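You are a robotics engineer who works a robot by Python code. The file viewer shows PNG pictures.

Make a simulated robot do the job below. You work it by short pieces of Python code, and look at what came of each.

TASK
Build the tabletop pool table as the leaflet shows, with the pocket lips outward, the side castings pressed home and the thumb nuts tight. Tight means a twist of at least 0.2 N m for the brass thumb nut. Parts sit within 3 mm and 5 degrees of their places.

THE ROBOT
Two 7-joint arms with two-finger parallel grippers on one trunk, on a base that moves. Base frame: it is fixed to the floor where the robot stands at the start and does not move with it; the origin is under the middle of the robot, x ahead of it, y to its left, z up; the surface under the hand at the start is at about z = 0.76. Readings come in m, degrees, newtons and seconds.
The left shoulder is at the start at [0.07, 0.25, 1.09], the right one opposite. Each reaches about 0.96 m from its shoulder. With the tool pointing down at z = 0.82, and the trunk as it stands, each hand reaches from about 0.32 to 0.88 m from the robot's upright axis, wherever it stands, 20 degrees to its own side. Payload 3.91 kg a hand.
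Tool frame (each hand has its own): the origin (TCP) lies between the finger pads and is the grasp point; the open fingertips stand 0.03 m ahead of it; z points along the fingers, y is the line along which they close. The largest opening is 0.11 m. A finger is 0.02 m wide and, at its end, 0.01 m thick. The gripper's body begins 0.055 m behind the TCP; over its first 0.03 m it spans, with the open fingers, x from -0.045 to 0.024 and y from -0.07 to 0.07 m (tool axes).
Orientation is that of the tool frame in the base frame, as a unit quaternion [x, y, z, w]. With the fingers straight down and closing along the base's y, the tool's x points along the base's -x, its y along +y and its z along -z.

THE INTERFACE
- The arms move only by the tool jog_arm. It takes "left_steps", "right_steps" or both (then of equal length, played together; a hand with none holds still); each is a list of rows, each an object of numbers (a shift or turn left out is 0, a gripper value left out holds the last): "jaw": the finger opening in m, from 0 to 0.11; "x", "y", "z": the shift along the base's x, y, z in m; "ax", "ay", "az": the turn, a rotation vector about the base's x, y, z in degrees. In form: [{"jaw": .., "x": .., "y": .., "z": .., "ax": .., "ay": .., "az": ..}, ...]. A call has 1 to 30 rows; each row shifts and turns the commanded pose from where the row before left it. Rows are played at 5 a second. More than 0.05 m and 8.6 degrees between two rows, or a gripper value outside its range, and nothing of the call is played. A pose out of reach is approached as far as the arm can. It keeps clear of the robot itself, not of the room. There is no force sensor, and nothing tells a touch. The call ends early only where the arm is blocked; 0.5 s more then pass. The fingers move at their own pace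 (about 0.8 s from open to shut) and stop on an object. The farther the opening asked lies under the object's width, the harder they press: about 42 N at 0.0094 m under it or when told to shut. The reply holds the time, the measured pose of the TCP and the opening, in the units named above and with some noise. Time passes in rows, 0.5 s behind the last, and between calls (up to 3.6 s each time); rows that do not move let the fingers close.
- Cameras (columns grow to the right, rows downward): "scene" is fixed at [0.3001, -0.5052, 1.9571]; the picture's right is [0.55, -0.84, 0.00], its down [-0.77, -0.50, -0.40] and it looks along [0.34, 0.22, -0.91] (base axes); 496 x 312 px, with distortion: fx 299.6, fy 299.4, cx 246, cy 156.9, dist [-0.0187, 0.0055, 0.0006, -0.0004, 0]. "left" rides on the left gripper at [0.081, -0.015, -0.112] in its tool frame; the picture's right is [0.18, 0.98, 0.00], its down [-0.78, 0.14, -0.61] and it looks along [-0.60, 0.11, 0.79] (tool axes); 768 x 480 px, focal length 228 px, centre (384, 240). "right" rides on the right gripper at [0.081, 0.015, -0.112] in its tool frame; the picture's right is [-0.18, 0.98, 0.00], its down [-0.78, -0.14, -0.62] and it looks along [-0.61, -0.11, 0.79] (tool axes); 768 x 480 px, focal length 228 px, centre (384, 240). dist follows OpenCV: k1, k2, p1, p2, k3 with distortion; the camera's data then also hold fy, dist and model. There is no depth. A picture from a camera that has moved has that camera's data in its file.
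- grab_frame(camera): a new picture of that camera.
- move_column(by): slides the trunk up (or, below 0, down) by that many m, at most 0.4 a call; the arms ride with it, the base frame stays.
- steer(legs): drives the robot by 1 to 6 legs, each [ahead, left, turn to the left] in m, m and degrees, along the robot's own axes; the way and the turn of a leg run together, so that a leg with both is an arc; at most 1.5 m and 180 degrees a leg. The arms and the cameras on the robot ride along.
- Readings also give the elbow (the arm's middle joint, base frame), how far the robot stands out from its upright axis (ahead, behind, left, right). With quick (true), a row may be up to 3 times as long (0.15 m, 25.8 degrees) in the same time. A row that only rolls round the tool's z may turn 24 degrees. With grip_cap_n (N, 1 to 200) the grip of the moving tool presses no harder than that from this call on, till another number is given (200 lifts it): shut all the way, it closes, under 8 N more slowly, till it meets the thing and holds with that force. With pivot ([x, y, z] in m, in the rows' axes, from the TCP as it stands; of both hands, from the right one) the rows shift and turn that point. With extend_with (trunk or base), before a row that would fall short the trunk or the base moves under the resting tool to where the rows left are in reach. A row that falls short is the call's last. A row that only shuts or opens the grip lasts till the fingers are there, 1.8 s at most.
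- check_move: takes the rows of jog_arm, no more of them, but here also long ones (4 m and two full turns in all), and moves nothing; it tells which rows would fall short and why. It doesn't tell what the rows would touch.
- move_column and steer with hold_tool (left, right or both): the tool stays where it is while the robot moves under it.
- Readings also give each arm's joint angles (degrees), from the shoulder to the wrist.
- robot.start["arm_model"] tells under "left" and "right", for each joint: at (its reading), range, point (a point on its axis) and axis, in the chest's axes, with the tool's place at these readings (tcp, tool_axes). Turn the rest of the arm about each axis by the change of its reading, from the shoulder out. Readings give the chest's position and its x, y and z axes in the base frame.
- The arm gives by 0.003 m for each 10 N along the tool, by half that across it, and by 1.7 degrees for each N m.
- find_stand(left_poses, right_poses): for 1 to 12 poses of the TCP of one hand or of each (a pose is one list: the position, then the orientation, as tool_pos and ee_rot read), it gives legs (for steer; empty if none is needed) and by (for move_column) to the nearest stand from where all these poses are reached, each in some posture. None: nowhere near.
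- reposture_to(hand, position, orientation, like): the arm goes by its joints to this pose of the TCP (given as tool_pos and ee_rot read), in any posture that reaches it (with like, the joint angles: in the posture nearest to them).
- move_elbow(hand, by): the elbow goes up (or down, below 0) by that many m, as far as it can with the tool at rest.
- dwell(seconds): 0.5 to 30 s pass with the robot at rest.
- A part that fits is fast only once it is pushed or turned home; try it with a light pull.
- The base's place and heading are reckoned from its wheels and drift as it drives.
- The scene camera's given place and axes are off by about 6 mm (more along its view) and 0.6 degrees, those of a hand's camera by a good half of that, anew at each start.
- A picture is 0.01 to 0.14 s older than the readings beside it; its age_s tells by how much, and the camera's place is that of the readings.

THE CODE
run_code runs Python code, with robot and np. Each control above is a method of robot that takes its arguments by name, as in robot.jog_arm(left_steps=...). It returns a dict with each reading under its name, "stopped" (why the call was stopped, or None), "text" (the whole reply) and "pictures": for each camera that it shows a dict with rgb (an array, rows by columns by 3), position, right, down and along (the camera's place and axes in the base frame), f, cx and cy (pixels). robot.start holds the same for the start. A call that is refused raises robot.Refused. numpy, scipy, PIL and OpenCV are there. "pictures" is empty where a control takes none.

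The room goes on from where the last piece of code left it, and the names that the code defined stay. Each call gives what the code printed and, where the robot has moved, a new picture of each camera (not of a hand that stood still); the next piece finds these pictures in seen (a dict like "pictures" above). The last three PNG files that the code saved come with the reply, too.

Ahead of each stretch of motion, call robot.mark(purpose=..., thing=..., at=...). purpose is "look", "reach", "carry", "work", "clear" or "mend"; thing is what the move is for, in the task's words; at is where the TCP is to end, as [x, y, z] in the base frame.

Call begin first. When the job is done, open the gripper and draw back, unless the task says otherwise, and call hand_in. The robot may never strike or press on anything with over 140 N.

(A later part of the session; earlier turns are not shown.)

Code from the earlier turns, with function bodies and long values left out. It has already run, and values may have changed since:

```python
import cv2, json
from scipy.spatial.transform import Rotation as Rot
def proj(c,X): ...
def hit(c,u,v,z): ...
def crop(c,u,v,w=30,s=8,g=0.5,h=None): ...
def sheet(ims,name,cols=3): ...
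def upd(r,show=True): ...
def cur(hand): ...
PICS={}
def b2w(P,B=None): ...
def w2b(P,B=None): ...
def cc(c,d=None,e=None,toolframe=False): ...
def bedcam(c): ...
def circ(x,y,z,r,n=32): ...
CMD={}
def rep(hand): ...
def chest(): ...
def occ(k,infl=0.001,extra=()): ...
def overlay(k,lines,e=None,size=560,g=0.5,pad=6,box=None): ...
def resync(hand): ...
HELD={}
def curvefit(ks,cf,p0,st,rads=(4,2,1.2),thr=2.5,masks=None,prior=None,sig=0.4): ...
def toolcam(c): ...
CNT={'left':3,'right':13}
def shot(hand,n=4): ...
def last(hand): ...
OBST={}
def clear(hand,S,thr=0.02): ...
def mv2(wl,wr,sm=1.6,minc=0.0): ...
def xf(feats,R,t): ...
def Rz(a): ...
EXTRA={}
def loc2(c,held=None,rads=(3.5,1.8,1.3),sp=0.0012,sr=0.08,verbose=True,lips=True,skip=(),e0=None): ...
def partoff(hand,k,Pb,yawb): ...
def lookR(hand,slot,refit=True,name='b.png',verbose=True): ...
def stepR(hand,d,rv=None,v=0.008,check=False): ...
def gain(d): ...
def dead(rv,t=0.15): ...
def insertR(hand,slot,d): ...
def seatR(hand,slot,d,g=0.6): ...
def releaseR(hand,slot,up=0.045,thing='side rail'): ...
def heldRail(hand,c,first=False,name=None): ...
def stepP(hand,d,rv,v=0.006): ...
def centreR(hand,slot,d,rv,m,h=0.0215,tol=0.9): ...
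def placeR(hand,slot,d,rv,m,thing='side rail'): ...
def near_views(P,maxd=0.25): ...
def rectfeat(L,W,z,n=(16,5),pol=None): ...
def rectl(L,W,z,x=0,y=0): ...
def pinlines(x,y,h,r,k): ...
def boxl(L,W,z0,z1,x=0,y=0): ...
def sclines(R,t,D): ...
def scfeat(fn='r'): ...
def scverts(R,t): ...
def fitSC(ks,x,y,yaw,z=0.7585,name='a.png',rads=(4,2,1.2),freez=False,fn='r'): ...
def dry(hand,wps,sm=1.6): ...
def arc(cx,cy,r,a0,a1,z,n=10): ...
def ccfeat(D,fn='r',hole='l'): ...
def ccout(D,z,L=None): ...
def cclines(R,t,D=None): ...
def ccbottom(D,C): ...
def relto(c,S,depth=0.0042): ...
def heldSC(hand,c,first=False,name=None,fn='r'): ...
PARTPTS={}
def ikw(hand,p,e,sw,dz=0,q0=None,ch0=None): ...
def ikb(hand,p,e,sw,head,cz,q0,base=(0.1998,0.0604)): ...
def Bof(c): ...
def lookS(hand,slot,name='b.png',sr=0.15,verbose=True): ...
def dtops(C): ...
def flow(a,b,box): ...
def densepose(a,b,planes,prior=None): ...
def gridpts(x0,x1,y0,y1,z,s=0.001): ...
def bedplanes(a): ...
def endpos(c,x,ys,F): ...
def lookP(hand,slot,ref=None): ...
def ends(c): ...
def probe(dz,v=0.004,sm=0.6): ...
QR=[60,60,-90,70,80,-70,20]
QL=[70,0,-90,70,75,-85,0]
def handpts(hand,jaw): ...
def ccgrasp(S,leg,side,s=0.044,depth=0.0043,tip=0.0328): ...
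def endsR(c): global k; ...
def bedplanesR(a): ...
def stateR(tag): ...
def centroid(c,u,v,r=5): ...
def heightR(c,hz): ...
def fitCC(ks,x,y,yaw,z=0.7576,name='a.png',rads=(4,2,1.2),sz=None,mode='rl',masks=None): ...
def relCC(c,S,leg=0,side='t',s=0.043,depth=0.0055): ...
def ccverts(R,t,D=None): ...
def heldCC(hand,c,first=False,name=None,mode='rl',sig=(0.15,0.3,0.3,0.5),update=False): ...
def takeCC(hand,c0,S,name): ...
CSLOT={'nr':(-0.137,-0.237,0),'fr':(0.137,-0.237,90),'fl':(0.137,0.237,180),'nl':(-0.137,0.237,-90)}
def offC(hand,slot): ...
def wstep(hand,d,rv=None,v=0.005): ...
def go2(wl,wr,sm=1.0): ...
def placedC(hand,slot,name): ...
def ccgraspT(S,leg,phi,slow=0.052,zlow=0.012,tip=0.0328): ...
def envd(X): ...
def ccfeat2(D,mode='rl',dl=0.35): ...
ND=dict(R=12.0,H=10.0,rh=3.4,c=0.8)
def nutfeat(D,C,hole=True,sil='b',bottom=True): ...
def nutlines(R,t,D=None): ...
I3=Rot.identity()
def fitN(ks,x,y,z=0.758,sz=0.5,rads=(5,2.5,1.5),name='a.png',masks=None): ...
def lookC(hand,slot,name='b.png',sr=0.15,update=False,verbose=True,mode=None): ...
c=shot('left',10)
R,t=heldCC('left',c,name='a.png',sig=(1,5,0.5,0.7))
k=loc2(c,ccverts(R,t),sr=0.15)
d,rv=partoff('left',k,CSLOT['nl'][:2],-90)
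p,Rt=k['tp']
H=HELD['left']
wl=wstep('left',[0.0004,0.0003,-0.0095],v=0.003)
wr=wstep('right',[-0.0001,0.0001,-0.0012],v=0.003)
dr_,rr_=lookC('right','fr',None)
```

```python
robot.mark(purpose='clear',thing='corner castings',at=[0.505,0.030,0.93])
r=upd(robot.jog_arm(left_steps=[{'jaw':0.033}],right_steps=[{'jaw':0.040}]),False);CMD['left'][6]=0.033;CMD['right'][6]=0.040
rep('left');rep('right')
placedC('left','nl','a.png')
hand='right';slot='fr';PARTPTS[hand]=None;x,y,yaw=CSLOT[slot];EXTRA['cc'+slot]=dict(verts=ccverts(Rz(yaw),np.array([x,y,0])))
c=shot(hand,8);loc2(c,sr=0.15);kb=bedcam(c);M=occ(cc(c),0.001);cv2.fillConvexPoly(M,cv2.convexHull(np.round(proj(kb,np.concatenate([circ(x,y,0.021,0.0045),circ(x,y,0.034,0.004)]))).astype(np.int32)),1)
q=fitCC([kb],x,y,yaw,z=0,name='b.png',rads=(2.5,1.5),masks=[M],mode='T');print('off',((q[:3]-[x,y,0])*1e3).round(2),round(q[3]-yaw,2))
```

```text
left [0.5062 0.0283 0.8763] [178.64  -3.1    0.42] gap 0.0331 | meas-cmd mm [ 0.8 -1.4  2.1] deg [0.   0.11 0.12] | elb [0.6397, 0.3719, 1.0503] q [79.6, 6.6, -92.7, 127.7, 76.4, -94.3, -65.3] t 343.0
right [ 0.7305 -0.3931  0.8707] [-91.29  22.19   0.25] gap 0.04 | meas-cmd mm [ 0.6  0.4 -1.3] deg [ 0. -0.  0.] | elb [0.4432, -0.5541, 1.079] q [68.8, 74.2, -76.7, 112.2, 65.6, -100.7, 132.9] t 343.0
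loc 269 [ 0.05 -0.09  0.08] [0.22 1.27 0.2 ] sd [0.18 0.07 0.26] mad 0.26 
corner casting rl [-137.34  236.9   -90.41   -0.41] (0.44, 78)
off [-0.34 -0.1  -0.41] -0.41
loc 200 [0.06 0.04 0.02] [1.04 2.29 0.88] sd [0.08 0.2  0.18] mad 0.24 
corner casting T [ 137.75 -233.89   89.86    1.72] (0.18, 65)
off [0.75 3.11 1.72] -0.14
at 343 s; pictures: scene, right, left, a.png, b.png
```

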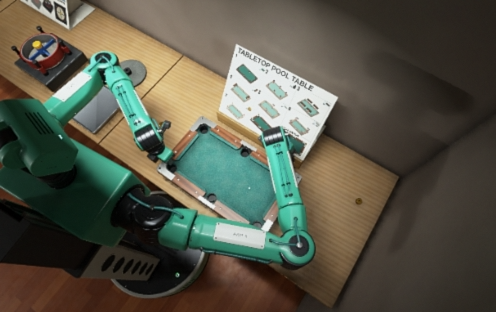

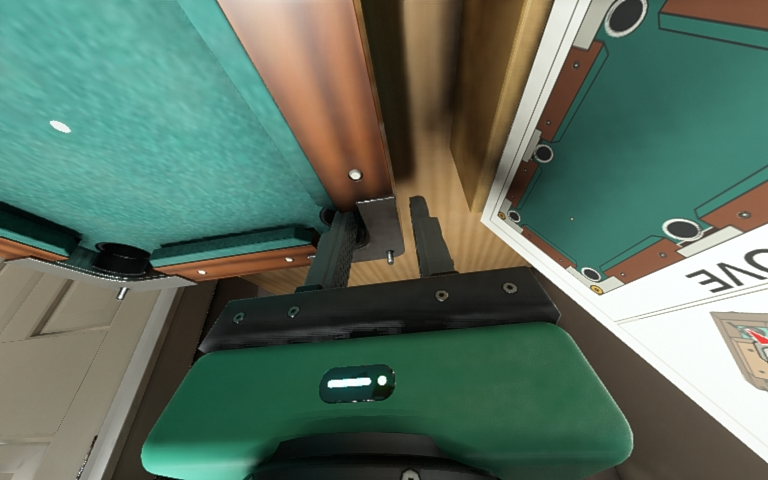

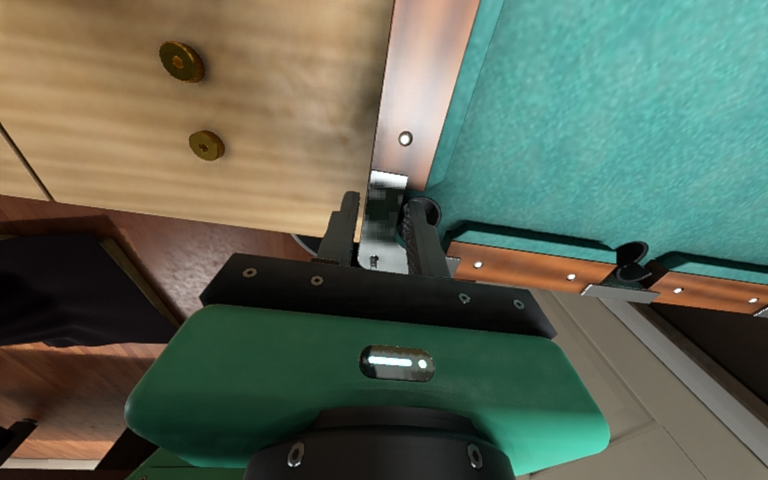

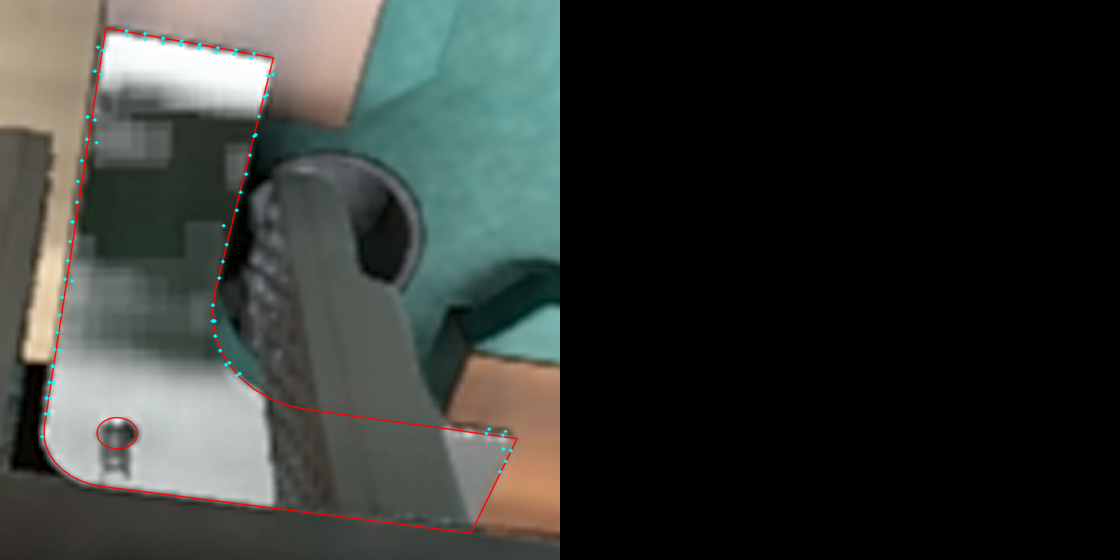

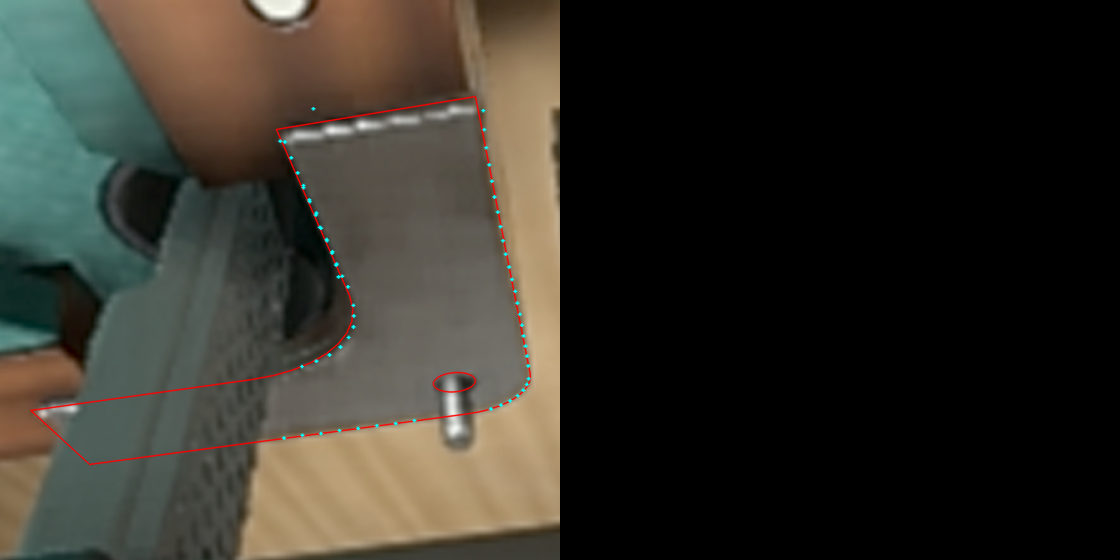

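```python
print(CNT)
def views(P,hand=None,dmax=0.32,n0=0):
    o=[]
    for n,c in PICS.items():
        if c.get('cam') not in('left','right') or 'tool' not in c: continue
        if not n[1:].isdigit() or int(n[1:])<n0: continue
        k=cc(c);d=np.array(P)-k['position']
        if d@k['along']<0.03: continue
        u,v=proj(k,np.array(P))
        if 25<u<743 and 20<v<460 and np.linalg.norm(d)<dmax and occ(k,0.001)[int(v),int(u)]==0: o.append((n,round(float(np.linalg.norm(d)),3),int(u),int(v),round(float(np.degrees(np.arcsin(-d[2]/np.linalg.norm(d))))),'e' in c))
    return o
NP={'R':[0.8065,-0.704,0.763],'1':[0.65,0.195,0.763],'2':[0.572,0.192,0.763],'3':[0.51,0.19,0.763]}
for n,P in NP.items(): print(n,views(P,dmax=0.30))
c=last('left');sheet([crop(c,182,62,32,10,0.6),crop(c,207,145,32,10,0.6),crop(PICS['R116'],265,40,50,6.4,0.6),crop(last('right'),447,264,16,20,0.6)],'a.png',2)
```

```text
{'left': 117, 'right': 126}
R [('R50', 0.217, 236, 125, 58, False), ('R51', 0.175, 197, 127, 52, False), ('R52', 0.175, 196, 126, 52, False), ('R115', 0.163, 303, 26, 70, False), ('R116', 0.121, 267, 29, 67, False), ('R117', 0.121, 269, 30, 66, False)]
1 [('L4', 0.226, 463, 179, 61, False), ('L5', 0.19, 484, 197, 54, False), ('L8', 0.295, 628, 122, 45, True), ('L25', 0.237, 307, 191, 59, False), ('L27', 0.188, 286, 226, 49, False), ('L102', 0.294, 562, 147, 51, True), ('L103', 0.292, 564, 148, 50, True), ('L104', 0.292, 564, 148, 50, True)]
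2 [('L4', 0.247, 559, 137, 53, False), ('L5', 0.217, 605, 147, 45, False), ('L16', 0.24, 444, 180, 63, True), ('L17', 0.182, 471, 217, 52, False), ('L18', 0.182, 472, 218, 52, False), ('L25', 0.213, 297, 97, 72, False), ('L26', 0.157, 266, 110, 65, False), ('L27', 0.157, 266, 109, 65, False), ('L44', 0.296, 566, 163, 49, True), ('L45', 0.291, 571, 165, 48, True), ('L46', 0.29, 572, 166, 48, True), ('L102', 0.292, 626, 41, 51, True), ('L103', 0.291, 629, 40, 51, True), ('L104', 0.29, 629, 41, 51, True), ('L111', 0.3, 210, 52, 60, True), ('L112', 0.294, 205, 51, 59, True), ('L113', 0.276, 189, 52, 57, True), ('L114', 0.276, 189, 52, 57, True), ('L115', 0.283, 196, 61, 58, True), ('L116', 0.275, 188, 60, 57, True), ('L117', 0.275, 188, 60, 57, True)]
3 [('L4', 0.28, 652, 96, 45, False), ('L5', 0.254, 729, 96, 37, False), ('L16', 0.225, 463, 108, 71, True), ('L17', 0.162, 505, 126, 62, False), ('L18', 0.162, 506, 126, 62, False), ('L42', 0.3, 605, 85, 51, True), ('L43', 0.299, 604, 85, 51, True), ('L44', 0.291, 612, 87, 50, True), ('L45', 0.285, 620, 88, 49, True), ('L46', 0.285, 621, 88, 49, True), ('L113', 0.286, 215, 136, 54, True), ('L114', 0.286, 215, 136, 54, True), ('L115', 0.29, 217, 141, 56, True), ('L116', 0.283, 212, 143, 55, True), ('L117', 0.283, 212, 143, 54, True)]
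at 343 s; pictures: a.png
```

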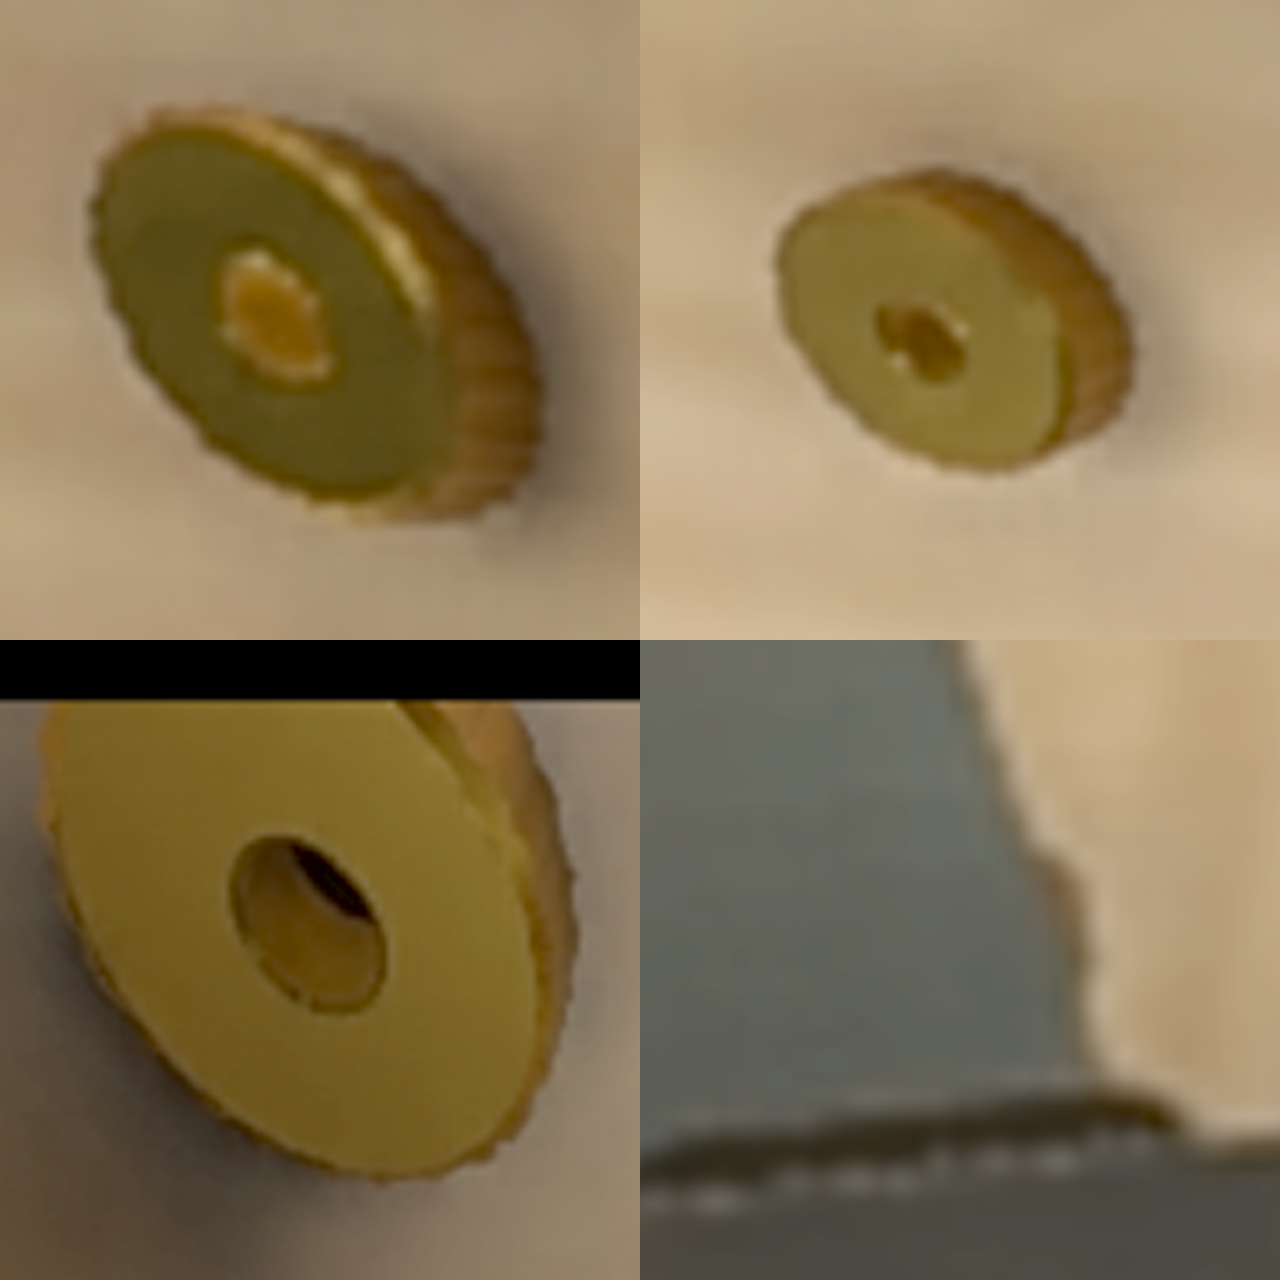

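```python
ims=[]
for n,P in(('R125','R'),('R122','R'),('R51','R'),('R115','R'),('L5','3'),('L5','2'),('L27','1'),('L27','2')):
    k=cc(PICS[n]);u,v=proj(k,np.array(NP[P]));d=np.linalg.norm(k['position']-NP[P]);z=(np.array(NP[P])-k['position'])@k['along'];w=228*0.022/z*(1+0.3*np.hypot(u-384,v-240)/228)
    im=crop(PICS[n],u,v,w,200/w,0.6)[:400,:400];cv2.putText(im,n,(5,20),0,0.7,(255,255,255),2);ims.append(im)
sheet(ims,'a.png',4)
```

```text
at 343 s; pictures: a.png
```

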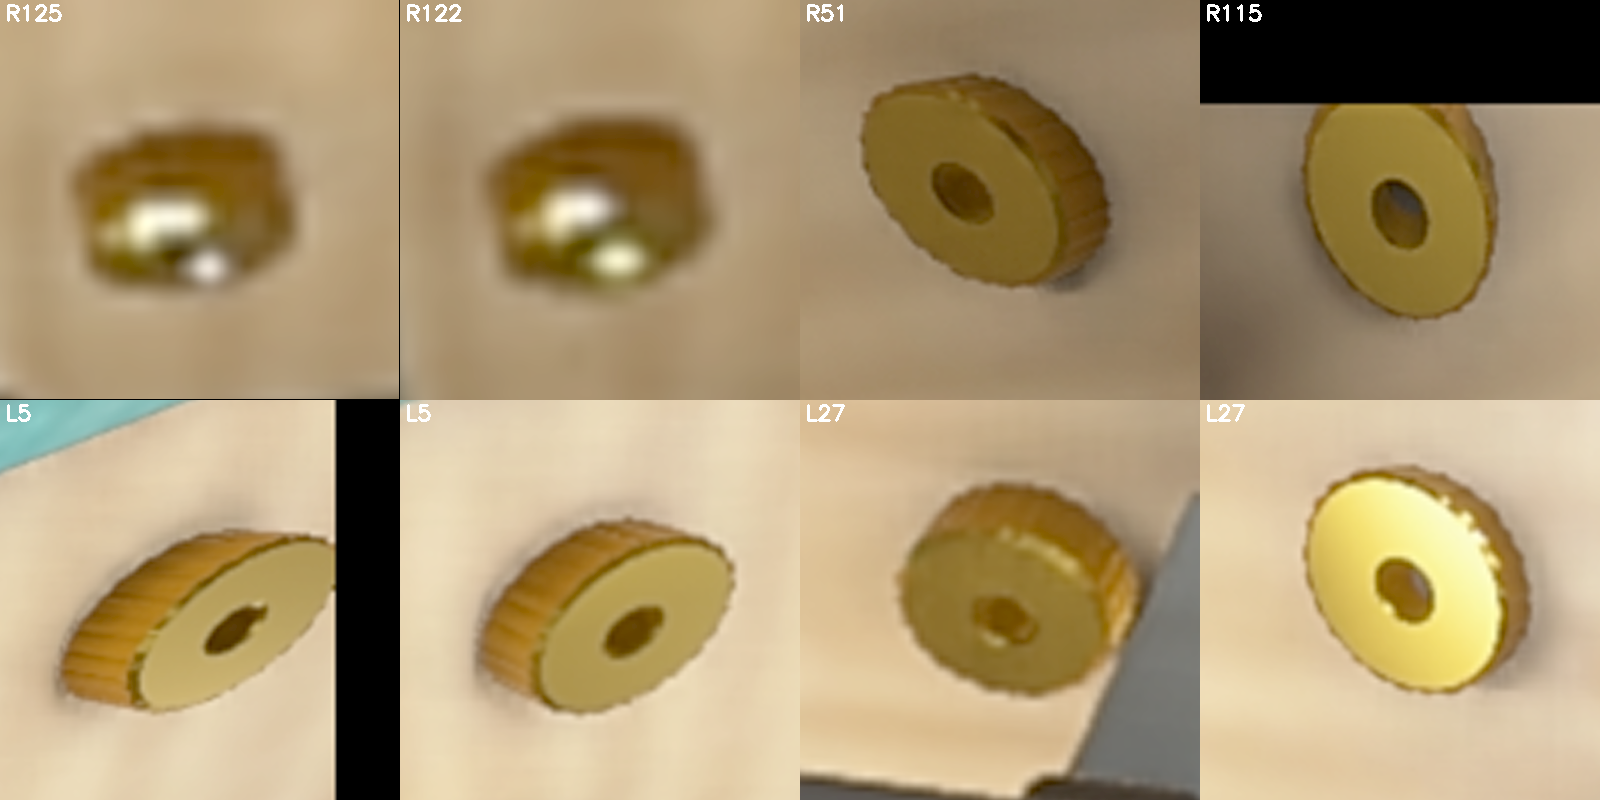

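```python
def nutinit(k,P,z=0.763,w=None):
    """blob centre of brass near predicted place"""
    u,v=proj(k,np.array(P));dep=(np.array(P)-k['position'])@k['along'];w=int(228*0.03/dep*(1+0.3*np.hypot(u-384,v-240)/228))
    im=k['rgb'].astype(float);sat=(im[...,0]-im[...,2])/(im[...,0]+8);m=np.zeros(sat.shape,np.uint8)
    y0,y1,x0,x1=max(0,int(v-w)),int(v+w),max(0,int(u-w)),int(u+w);s=sat[y0:y1,x0:x1];thr=(np.median(s)+np.percentile(s,97))/2
    m[y0:y1,x0:x1]=s>thr;n,lab,st,cen=cv2.connectedComponentsWithStats(m);i=1+np.argmax(st[1:,4]);return hit(k,cen[i][0],cen[i][1],z)
VS=[('R50','R'),('R51','R'),('L5','2'),('L17','2'),('L17','3'),('L27','2'),('L25','2'),('L117','2'),('L117','3'),('L104','1')]
ks=[cc(PICS[n]) for n,_ in VS];P0=np.array([nutinit(k,NP[j]) for k,(_,j) in zip(ks,VS)]);print(P0.round(4))
ix={id(k):i for i,k in enumerate(ks)}
def cf(p,k):
    i=ix[id(k)];D=dict(R=p[0],H=p[1],rh=p[2],c=0.8);t=np.r_[p[3+2*i:5+2*i]/1e3,0.758];return xf(nutfeat(D,k['position']-np.r_[P0[i,:2],0.758]),I3,t)
p,e,E=curvefit(ks,cf,np.r_[13,10,3.8,(P0[:,:2]*1e3).ravel()],0.1,rads=(4,2,1.3),thr=2);print(p.round(2),e)
D=dict(R=p[0],H=p[1],rh=p[2],c=0.8)
sheet([overlay(k,nutlines(I3,np.r_[p[3+2*i:5+2*i]/1e3,0.758],D),ee,size=380,g=0.7) for i,(k,ee) in enumerate(zip(ks,E))],'a.png',5)
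```

```text
[[ 0.8044 -0.7038  0.763 ]
 [ 0.8037 -0.7045  0.763 ]
 [ 0.5711  0.1947  0.763 ]
 [ 0.5707  0.1956  0.763 ]
 [ 0.5076  0.1951  0.763 ]
 [ 0.5702  0.1932  0.763 ]
 [ 0.5972  0.1629  0.763 ]
 [ 0.5704  0.1973  0.763 ]
 [ 0.5081  0.1954  0.763 ]
 [ 0.6482  0.2004  0.763 ]]
[  12.52   11.68    3.72  804.77 -702.91  804.4  -703.29  572.16  194.56  569.98  194.33  508.11  194.12  569.42  195.54  594.74  162.01  570.    196.15
  507.88  194.59  648.44  199.68] (0.16, 636)
at 343 s; pictures: a.png
```

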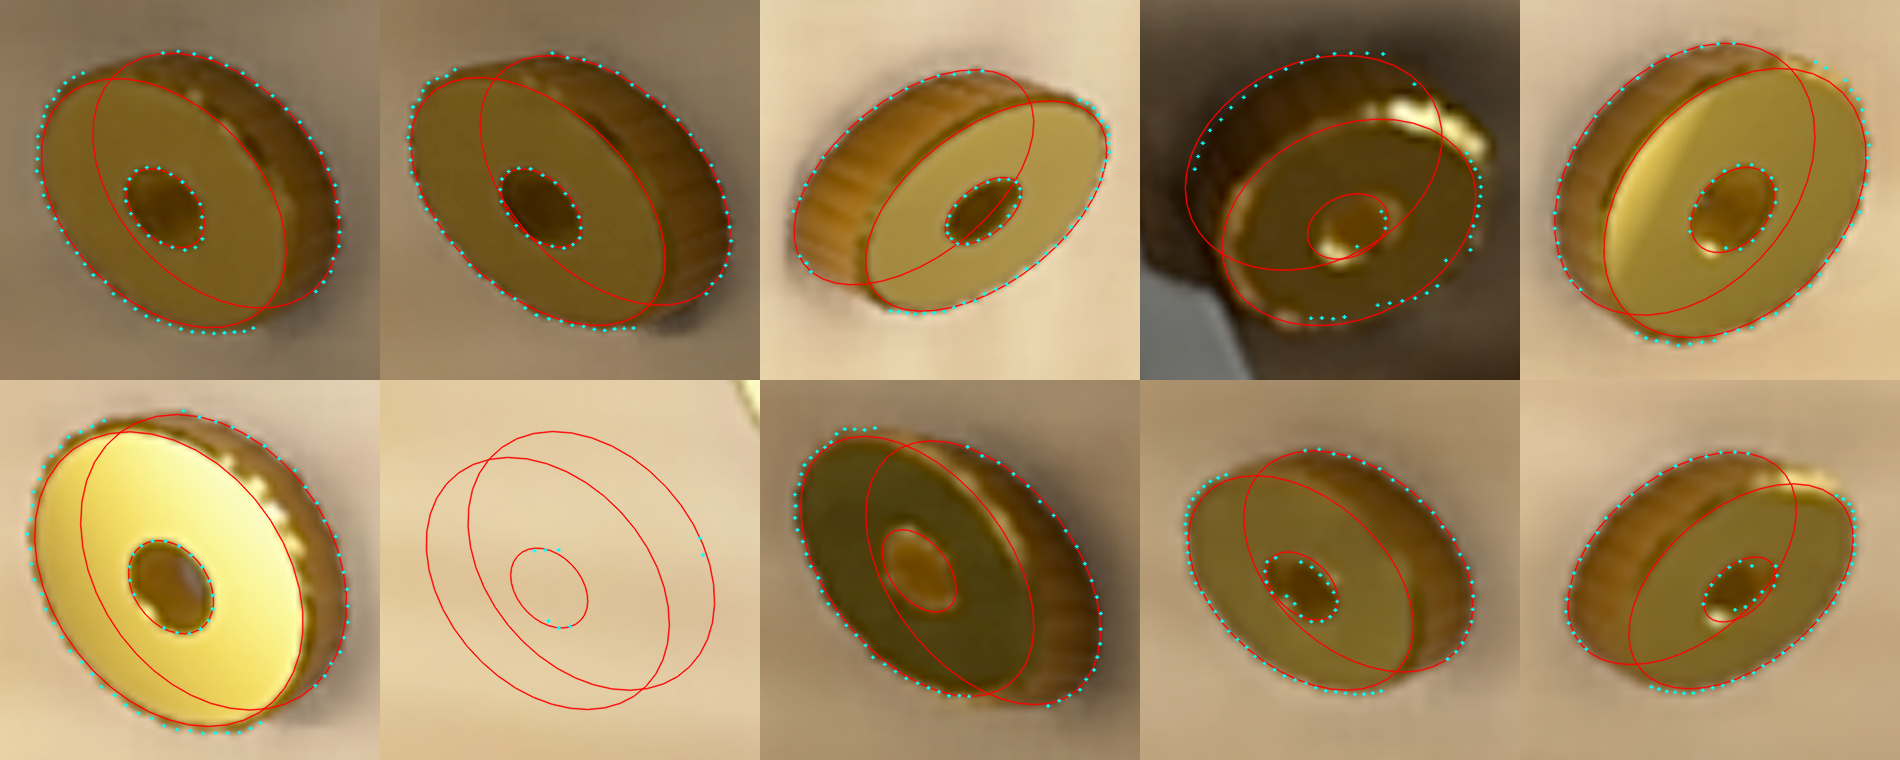

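```python
ND.update(R=12.5,H=12,rh=3.7,c=0.8)
NP={'R':[0.8046,-0.7031,0.758],'1':[0.6484,0.1997,0.758],'2':[0.570,0.1961,0.758],'3':[0.5079,0.1946,0.758]}
STUD={s:b2w([CSLOT[s][0],CSLOT[s][1],0.0]) for s in CSLOT};print(STUD)
for h in('left','right'): print(h,[j['range'] for j in robot.start['arm_model'][h]['joints']] if 'joints' in robot.start['arm_model'][h] else robot.start['arm_model'][h].keys())
print(QR,QL,chest())
for cz in(1.123,1.22):
  for h,P,yaw,q0 in(('right',np.r_[NP['R'][:2],0.7935],0,QR),('right',STUD['fr']+[0,0,0.06],0,QR),('right',STUD['nr']+[0,0,0.06],0,QR),('right',np.r_[NP['1'][:2],0.7935],30,QR),('right',np.r_[NP['2'][:2],0.7935],30,QR),('left',np.r_[NP['3'][:2],0.7935],-45,QL),('left',STUD['nl']+[0,0,0.06],-60,QL),('left',STUD['fl']+[0,0,0.06],0,QL)):
    q=ikb(h,P,[yaw,0,0],100,4.8,cz,q0);print(cz,h,np.round(P,3),yaw,np.round(q[0],0),round(q[1],4),q[3])
```

```text
{'nr': array([ 0.45392567, -0.44411577,  0.82802879]), 'fr': array([ 0.72786114, -0.45006211,  0.82802879]), 'fl': array([0.73814786, 0.02382626, 0.82802879]), 'nl': array([0.46421239, 0.02977259, 0.82802879])}
left dict_keys(['at', 'range', 'point', 'axis', 'slides', 'tcp', 'tool_axes'])
right dict_keys(['at', 'range', 'point', 'axis', 'slides', 'tcp', 'tool_axes'])
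[60, 60, -90, 70, 80, -70, 20] [70, 0, -90, 70, 75, -85, 0] [0.2042 0.0562 1.1224]
1.123 right [ 0.805 -0.703  0.794] 0 [ 71.  67. -85.  38.  96. -76. -25.] 0.0 [0.488, -0.531, 1.069]
1.123 right [ 0.728 -0.45   0.888] 0 [ 123.   83. -134.  103.   92.  -79.   23.] 0.0 [0.386, -0.575, 1.149]
1.123 right [ 0.454 -0.444  0.888] 0 [ 81. 126. -95. 139.  84. -78.  18.] 0.0 [0.104, -0.539, 1.156]
1.123 right [0.648 0.2   0.794] 30 [  86.    3. -107.   96.   84.  -73.   70.] 0.0 [0.689, -0.152, 1.094]
1.123 right [0.57  0.196 0.794] 30 [  87.    0. -109.  106.   81.  -73.   83.] 0.0 [0.688, -0.137, 1.096]
1.123 left [0.508 0.195 0.794] -45 [  86.   33. -116.  138.   67.  -74.   59.] 0.0 [0.575, 0.542, 1.092]
1.123 left [0.464 0.03  0.888] -60 [  95.    2. -102.  131.   86.  -78.   64.] 0.0 [0.647, 0.342, 1.155]
1.123 left [0.738 0.024 0.888] 0 [  93.    7. -101.   91.   93.  -80.   78.] 0.0 [0.643, 0.376, 1.144]
1.22 right [ 0.805 -0.703  0.794] 0 [ 60.  56. -78.  19.  97. -71. -35.] 0.0 [0.53, -0.486, 1.104]
1.22 right [ 0.728 -0.45   0.888] 0 [ 65.  82. -84.  99.  83. -73.  23.] 0.0 [0.396, -0.572, 1.19]
1.22 right [ 0.454 -0.444  0.888] 0 [  96.  124. -122.  134.   68.  -74.   20.] 0.0 [0.115, -0.545, 1.189]
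1.22 right [0.648 0.2   0.794] 30 [  78.    0. -114.   89.   78.  -67.   68.] 0.0 [0.679, -0.138, 1.134]
1.22 right [0.57  0.196 0.794] 30 [  79.   -2. -116.   99.   74.  -67.   82.] 0.0 [0.677, -0.125, 1.136]
1.22 left [0.508 0.195 0.794] -45 [  76.   31. -122.  129.   54.  -69.   58.] 0.0 [0.571, 0.531, 1.127]
1.22 left [0.464 0.03  0.888] -60 [  87.    0. -114.  127.   73.  -73.   64.] 0.0 [0.648, 0.33, 1.192]
1.22 left [0.738 0.024 0.888] 0 [  86.    6. -106.   87.   87.  -73.   78.] 0.0 [0.644, 0.365, 1.187]
at 343 s; pictures: none, as the robot has not moved
```

```python
for h in('left','right'): print(h,robot.start['arm_model'][h]['range'])
print(OBST)
ZH=0.832
resync('left');resync('right')
wl=[dict(d=[0,0,0.04],v=0.02),dict(p=[0.507,0.11,0.925],e=[-130,0,0],jaw=0.045),dict(p=[0.5079,0.1946,0.875],e=[-70,0,0]),dict(p=[0.5079,0.1946,ZH],e=[-62,0,0],v=0.025)]
wr=[dict(d=[0,0.006,0.045],v=0.02),dict(p=[0.75,-0.53,0.935],e=[-55,10,0],jaw=0.045),dict(p=[0.8046,-0.697,0.88],e=[-12,0,0]),dict(p=[0.8046,-0.7031,ZH],e=[-10,0,0],v=0.025)]
print(CMD)
a=dry('left',wl);b=dry('right',wr)
clear('right',np.r_[NP['R'][:2],0.7935,-10,0,0,0.045]);clear('left',np.r_[NP['3'][:2],0.7935,-62,0,0,0.045])
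for h,s in(('right','fr'),('left','nl'),('right','nr'),('left','fl')): clear(h,np.array([np.r_[STUD[s]+[0,0,0.056],y,0,0,0.036] for y in range(0,360,10)]))
```

```text
left [[-66.0, 170.0], [-23.0, 147.0], [-147.0, 147.0], [2.0, 144.0], [-164.0, 164.0], [-115.0, 115.0], [-172.0, 172.0]]
right [[-66.0, 170.0], [-23.0, 147.0], [-147.0, 147.0], [2.0, 144.0], [-164.0, 164.0], [-115.0, 115.0], [-172.0, 172.0]]
{}
{'left': array([   0.5062,    0.0283,    0.8763, -181.36  ,   -3.1   ,    0.42  ,    0.033 ]), 'right': array([  0.7305,  -0.3931,   0.8707, -91.29  ,  22.19  ,   0.25  ,   0.04  ])}
clear: {'tip-bed': (14.9, 0), 'tip-rail': (8.8, 0), 'tip-cast': (2.7, 0), 'finger-cast': (18.7, 0)} of 21
20 every row is in reach
clear: {'tip-bed': (8.4, 0), 'tip-rail': (2.6, 0), 'tip-cast': (7.5, 0), 'finger-rail': (12.6, 0), 'finger-cast': (12.3, 0)} of 18
17 every row is in reach
clear: {'tip-bench': (2.5, 0)} of 1
clear: {'tip-bench': (2.5, 0)} of 1
clear: {'tip-stud': (13.0, 14), 'tip-cast': (2.0, 0), 'finger-stud': (19.4, 13)} of 36
clear: {'tip-stud': (13.0, 14), 'tip-cast': (2.0, 0), 'finger-stud': (19.4, 13)} of 36
clear: {'tip-stud': (13.0, 14), 'tip-cast': (2.0, 0), 'finger-stud': (19.4, 13)} of 36
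clear: {'tip-stud': (13.0, 14), 'tip-cast': (2.0, 0), 'finger-stud': (19.4, 13)} of 36
at 343 s; pictures: scene
```

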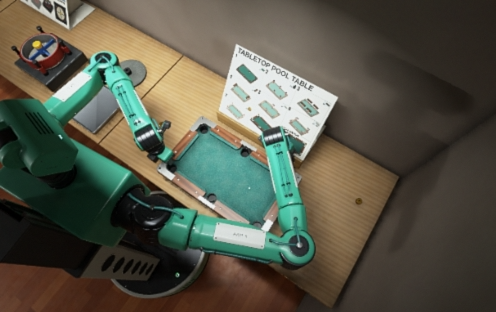

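```python
robot.mark(purpose='reach',thing='brass thumb nuts',at=[0.5079,0.1946,0.7935])
mv2(wl,wr)
def findN(hand,P,name='a.png',z=0.758,n=8):
    c=shot(hand,n);k=cc(c);p0=nutinit(k,np.r_[P[:2],z+0.006],z+0.006);M=occ(k,0.001)
    q=fitN([k],p0[0],p0[1],z,sz=0.3,rads=(5,2.5,1.5),name=name,masks=[M]);p,R=k['tp'];print('nut in tool',(R.inv().apply(q-p)*1e3).round(2),'moved',((q-P)*1e3).round(1));return q,c
qL,cL=findN('left',NP['3'],'a.png');qR,cR=findN('right',NP['R'],'b.png')
```

```text
clear: {'tip-bed': (14.9, 0), 'tip-rail': (8.8, 0), 'tip-cast': (2.7, 0), 'finger-cast': (18.7, 0)} of 21
clear: {'tip-bed': (8.4, 0), 'tip-rail': (2.6, 0), 'tip-cast': (7.5, 0), 'finger-rail': (12.6, 0), 'finger-cast': (12.3, 0)} of 18
left [0.5055 0.1955 0.8324] [-61.75   0.02  -0.26] gap 0.0451 | meas-cmd mm [-2.4  0.9  0.4] deg [-0.14  0.22  0.25] | elb [0.536, 0.5655, 0.9973] q [67.8, 37.6, -89.5, 141.2, 68.7, -95.2, 35.9] t 347.4
right [ 0.8039 -0.7038  0.8307] [-10.1    0.11   0.01] gap 0.0451 | meas-cmd mm [-0.7 -0.7 -1.3] deg [-0.01 -0.11 -0.1 ] | elb [0.473, -0.5381, 1.0697] q [70.8, 69.5, -75.5, 41.9, 88.2, -82.5, -13.6] t 347.4
nut [507.85 192.49 758.22] (0.18, 78)
nut in tool [-3.74  0.97 74.18] moved [-0.1 -2.1  0.2]
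nut [ 804.61 -702.22  758.02] (0.15, 69)
nut in tool [-0.28  1.67 72.68] moved [0.  0.9 0. ]
at 347 s; pictures: scene, right, left, a.png, b.png
```

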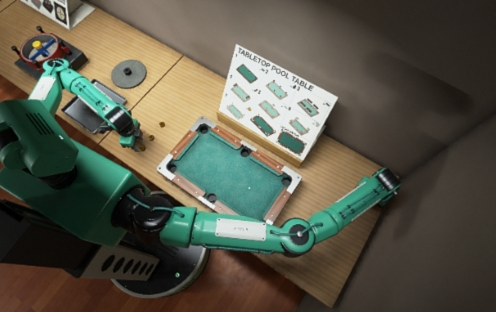

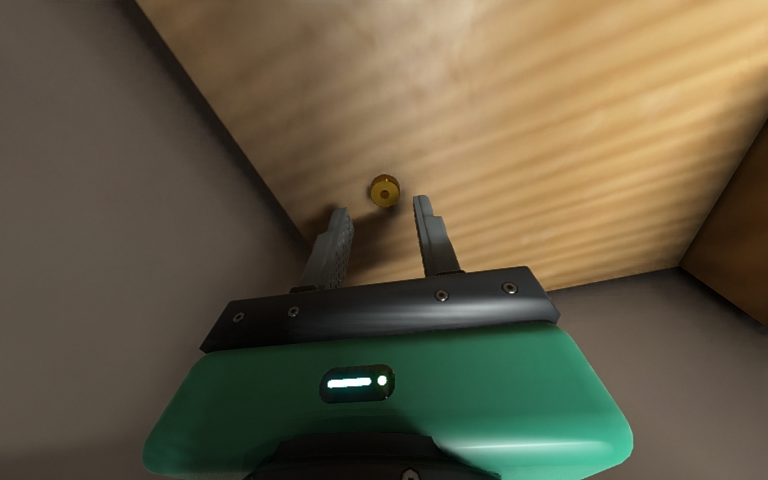

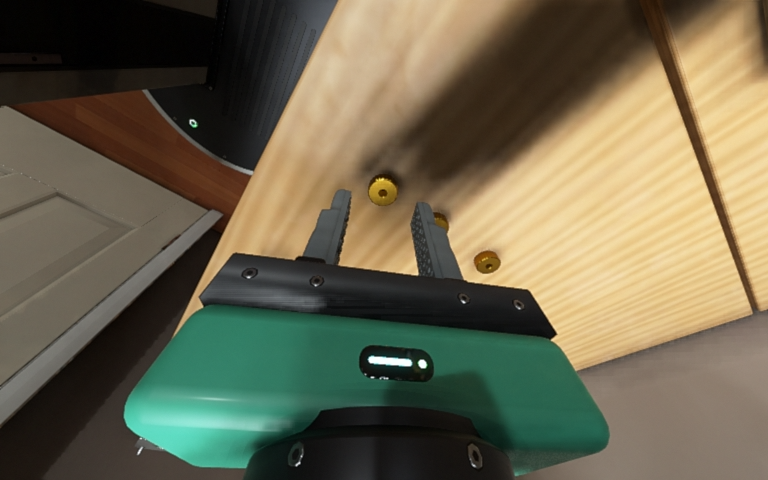

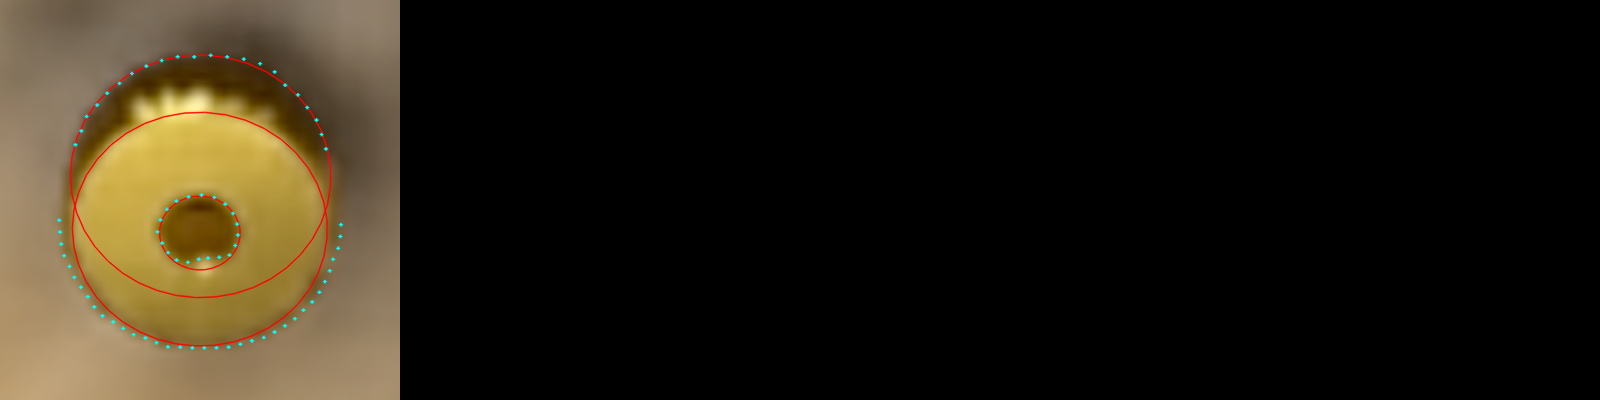

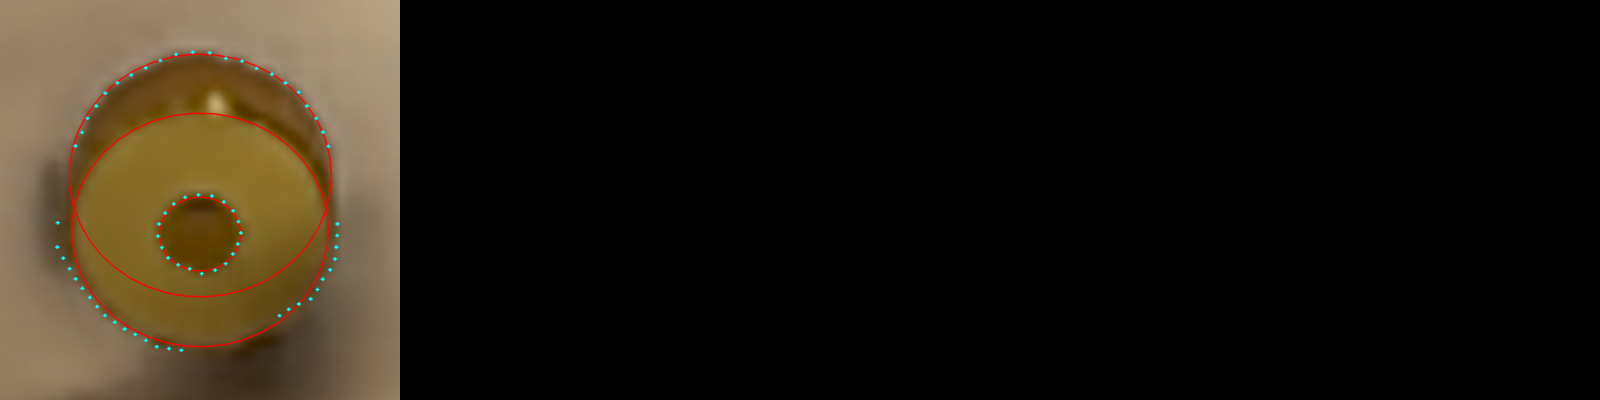

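```python
def downN(hand,q,c,z=0.7935):
    p,R=c['tool'];zc=CMD[hand][2];resync(hand);d=q-p-R.apply([0,-0.0005*(hand=='right'),0]);d[2]=z-(p[2]+zc)/2
    return [dict(d=d*[1,1,0.5],v=0.012,jaw=0.038),dict(d=d*[0,0,0.5],v=0.008)]
wl=downN('left',qL,cL);wr=downN('right',qR,cR);print(wl,wr)
go2(wl,wr)
qL2,cL2=findN('left',qL,'a.png');qR2,cR2=findN('right',qR,'b.png')
```

```text
[{'d': array([ 0.00234956, -0.00301267, -0.01935   ]), 'v': 0.012, 'jaw': 0.038}, {'d': array([ 0.     , -0.     , -0.01935]), 'v': 0.008}] [{'d': array([ 0.0008007 ,  0.00207716, -0.018925  ]), 'v': 0.012, 'jaw': 0.038}, {'d': array([ 0.      ,  0.      , -0.018925]), 'v': 0.008}]
left [0.5092 0.1917 0.7928] [-61.85  -0.26  -0.02] gap 0.038 | meas-cmd mm [ 1.4 -0.8 -0.9] deg [ 0.36 -0.08 -0.1 ] | elb [0.5289, 0.5639, 0.9725] q [64.3, 37.0, -93.0, 138.0, 62.5, -93.1, 34.2] t 348.9
right [ 0.8045 -0.7012  0.7932] [-9.98  0.26 -0.32] gap 0.0377 | meas-cmd mm [-0.2  0.5  0.4] deg [-0.35 -0.09  0.12] | elb [0.4799, -0.5339, 1.0574] q [66.5, 68.1, -74.9, 40.6, 89.4, -78.6, -13.7] t 348.9
nut [507.84 193.5  757.19] (0.49, 62)
nut in tool [ 2.07 -0.33 35.62] moved [-0.  1. -1.]
nut [ 805.27 -703.34  757.75] (0.31, 56)
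nut in tool [-0.97 -1.77 35.47] moved [ 0.7 -1.1 -0.3]
at 349 s; pictures: scene, right, left, a.png, b.png
```

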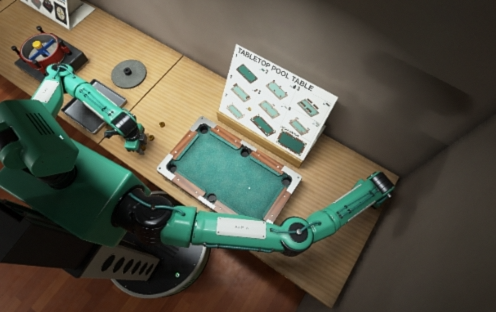

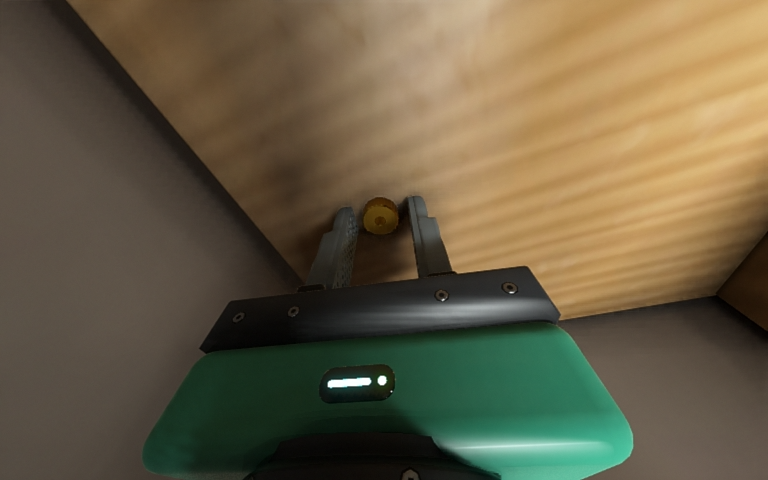

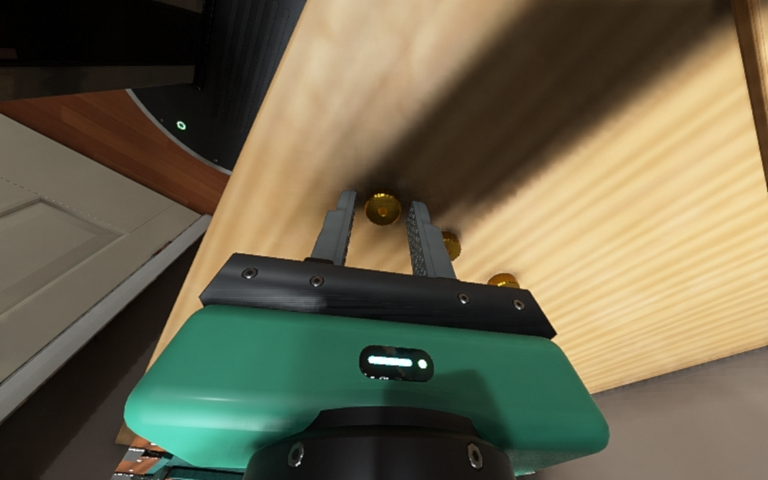

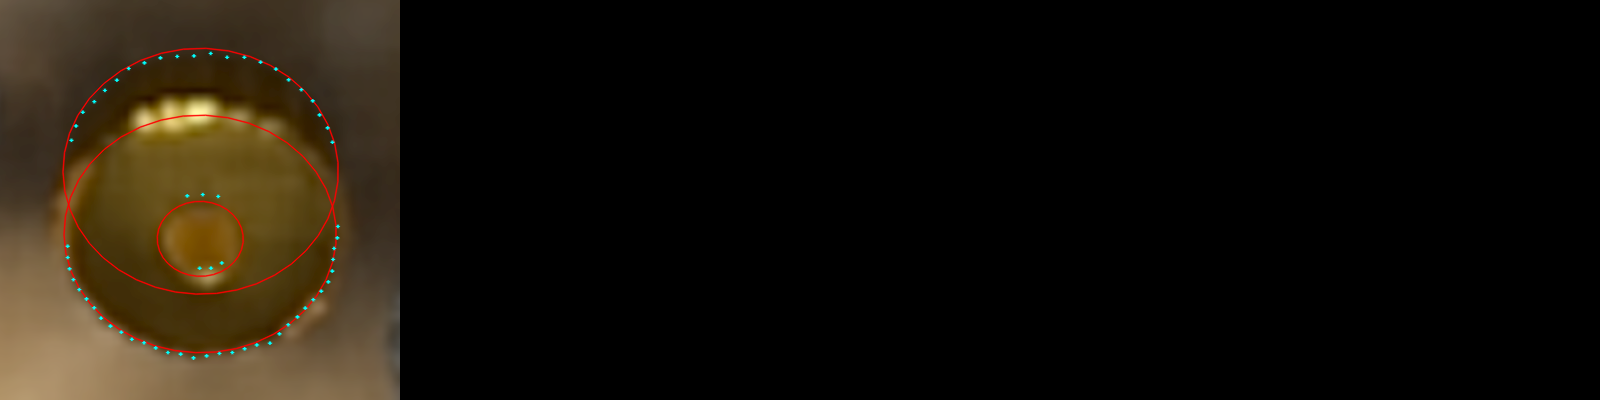

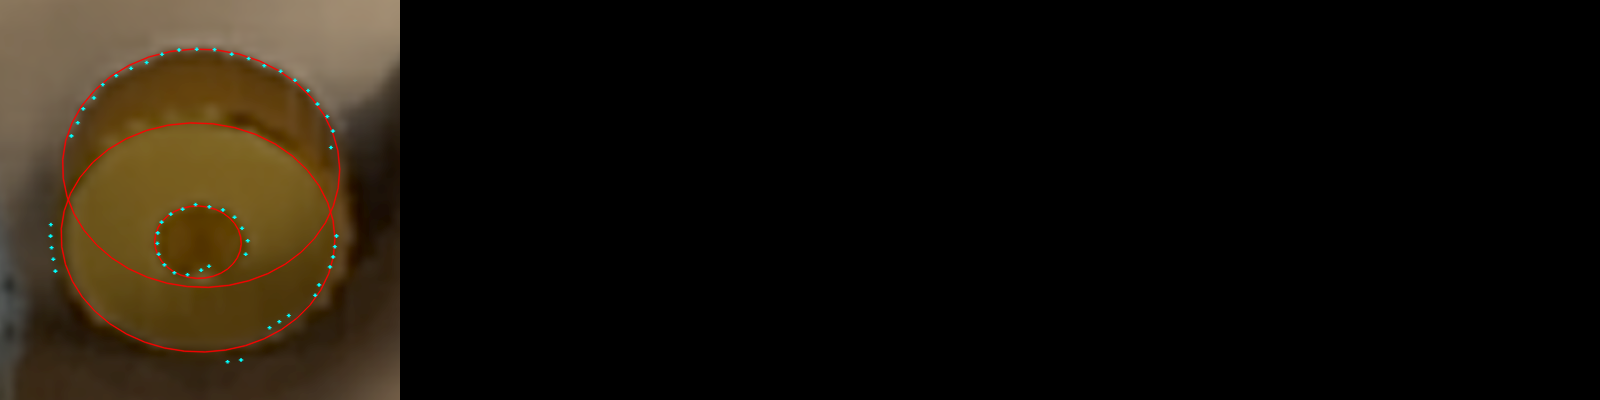

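```python
def closeN(dx,jaw=0.0):
    kw={}
    for h,x in dx.items():
        resync(h);d=cur(h)[1].apply([x,0,0]);d[2]=0;CMD[h][:3]+=d;CMD[h][6]=jaw
        kw[h+'_steps']=[dict(x=float(d[0]),y=float(d[1]),jaw=0.035),dict(x=0.0,jaw=0.031),dict(x=0.0,jaw=0.028),dict(jaw=jaw)]
    upd(robot.jog_arm(**kw),False)
    for h in dx: rep(h)
closeN({'left':0.0013,'right':-0.0006})
FLIP=Rot.from_euler('x',180,degrees=True)
def heldN(hand,c,t0,sz=0.4,name=None,rads=(3,1.8,1.3),sy=0.3,hole=True):
    k=toolcam(c);Cn=FLIP.inv().apply(k['position']-t0)
    def cf(p,k): return xf(nutfeat(ND,Cn,hole=hole),FLIP,p/1e3)
    p,e,E=curvefit([k],cf,np.array(t0)*1e3,0.1,rads=rads,thr=2,prior=lambda p:[(p[2]-t0[2]*1e3)/sz,(p[1]-t0[1]*1e3)/sy],masks=[occ(k,0.0004)])
    print(hand,'nut in hand',p.round(2),e);im=overlay(k,nutlines(FLIP,p/1e3),E[0],size=480,g=0.6,pad=10)
    if name: sheet([im],name,1)
    return p/1e3,im
cL3=shot('left',10);cR3=shot('right',10)
tL,i1=heldN('left',cL3,np.array([0.0007,0,0.0355]));tR,i2=heldN('right',cR3,np.array([-0.0004,-0.0005,0.0355]));sheet([i1,i2],'a.png',2)
```

```text
left [0.5092 0.1935 0.7937] [-62.01  -0.2   -0.12] gap 0.023 | meas-cmd mm [0.6 0.7 0.9] deg [-0.1   0.06 -0.16] | elb [0.5275, 0.5645, 0.9778] q [64.2, 37.4, -93.0, 138.2, 62.5, -92.9, 34.1] t 350.2
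right [ 0.8046 -0.7004  0.7945] [-10.21  -0.1   -0.12] gap 0.0228 | meas-cmd mm [-0.5  0.9  1.3] deg [ 0.26  0.32 -0.23] | elb [0.4789, -0.5337, 1.0558] q [66.7, 67.6, -74.9, 39.8, 89.4, -79.0, -14.0] t 350.2
left nut in hand [ 1.12 -0.25 35.98] (0.16, 40)
right nut in hand [-0.49 -0.58 35.96] (0.26, 32)
at 350 s; pictures: scene, right, left, a.png
```

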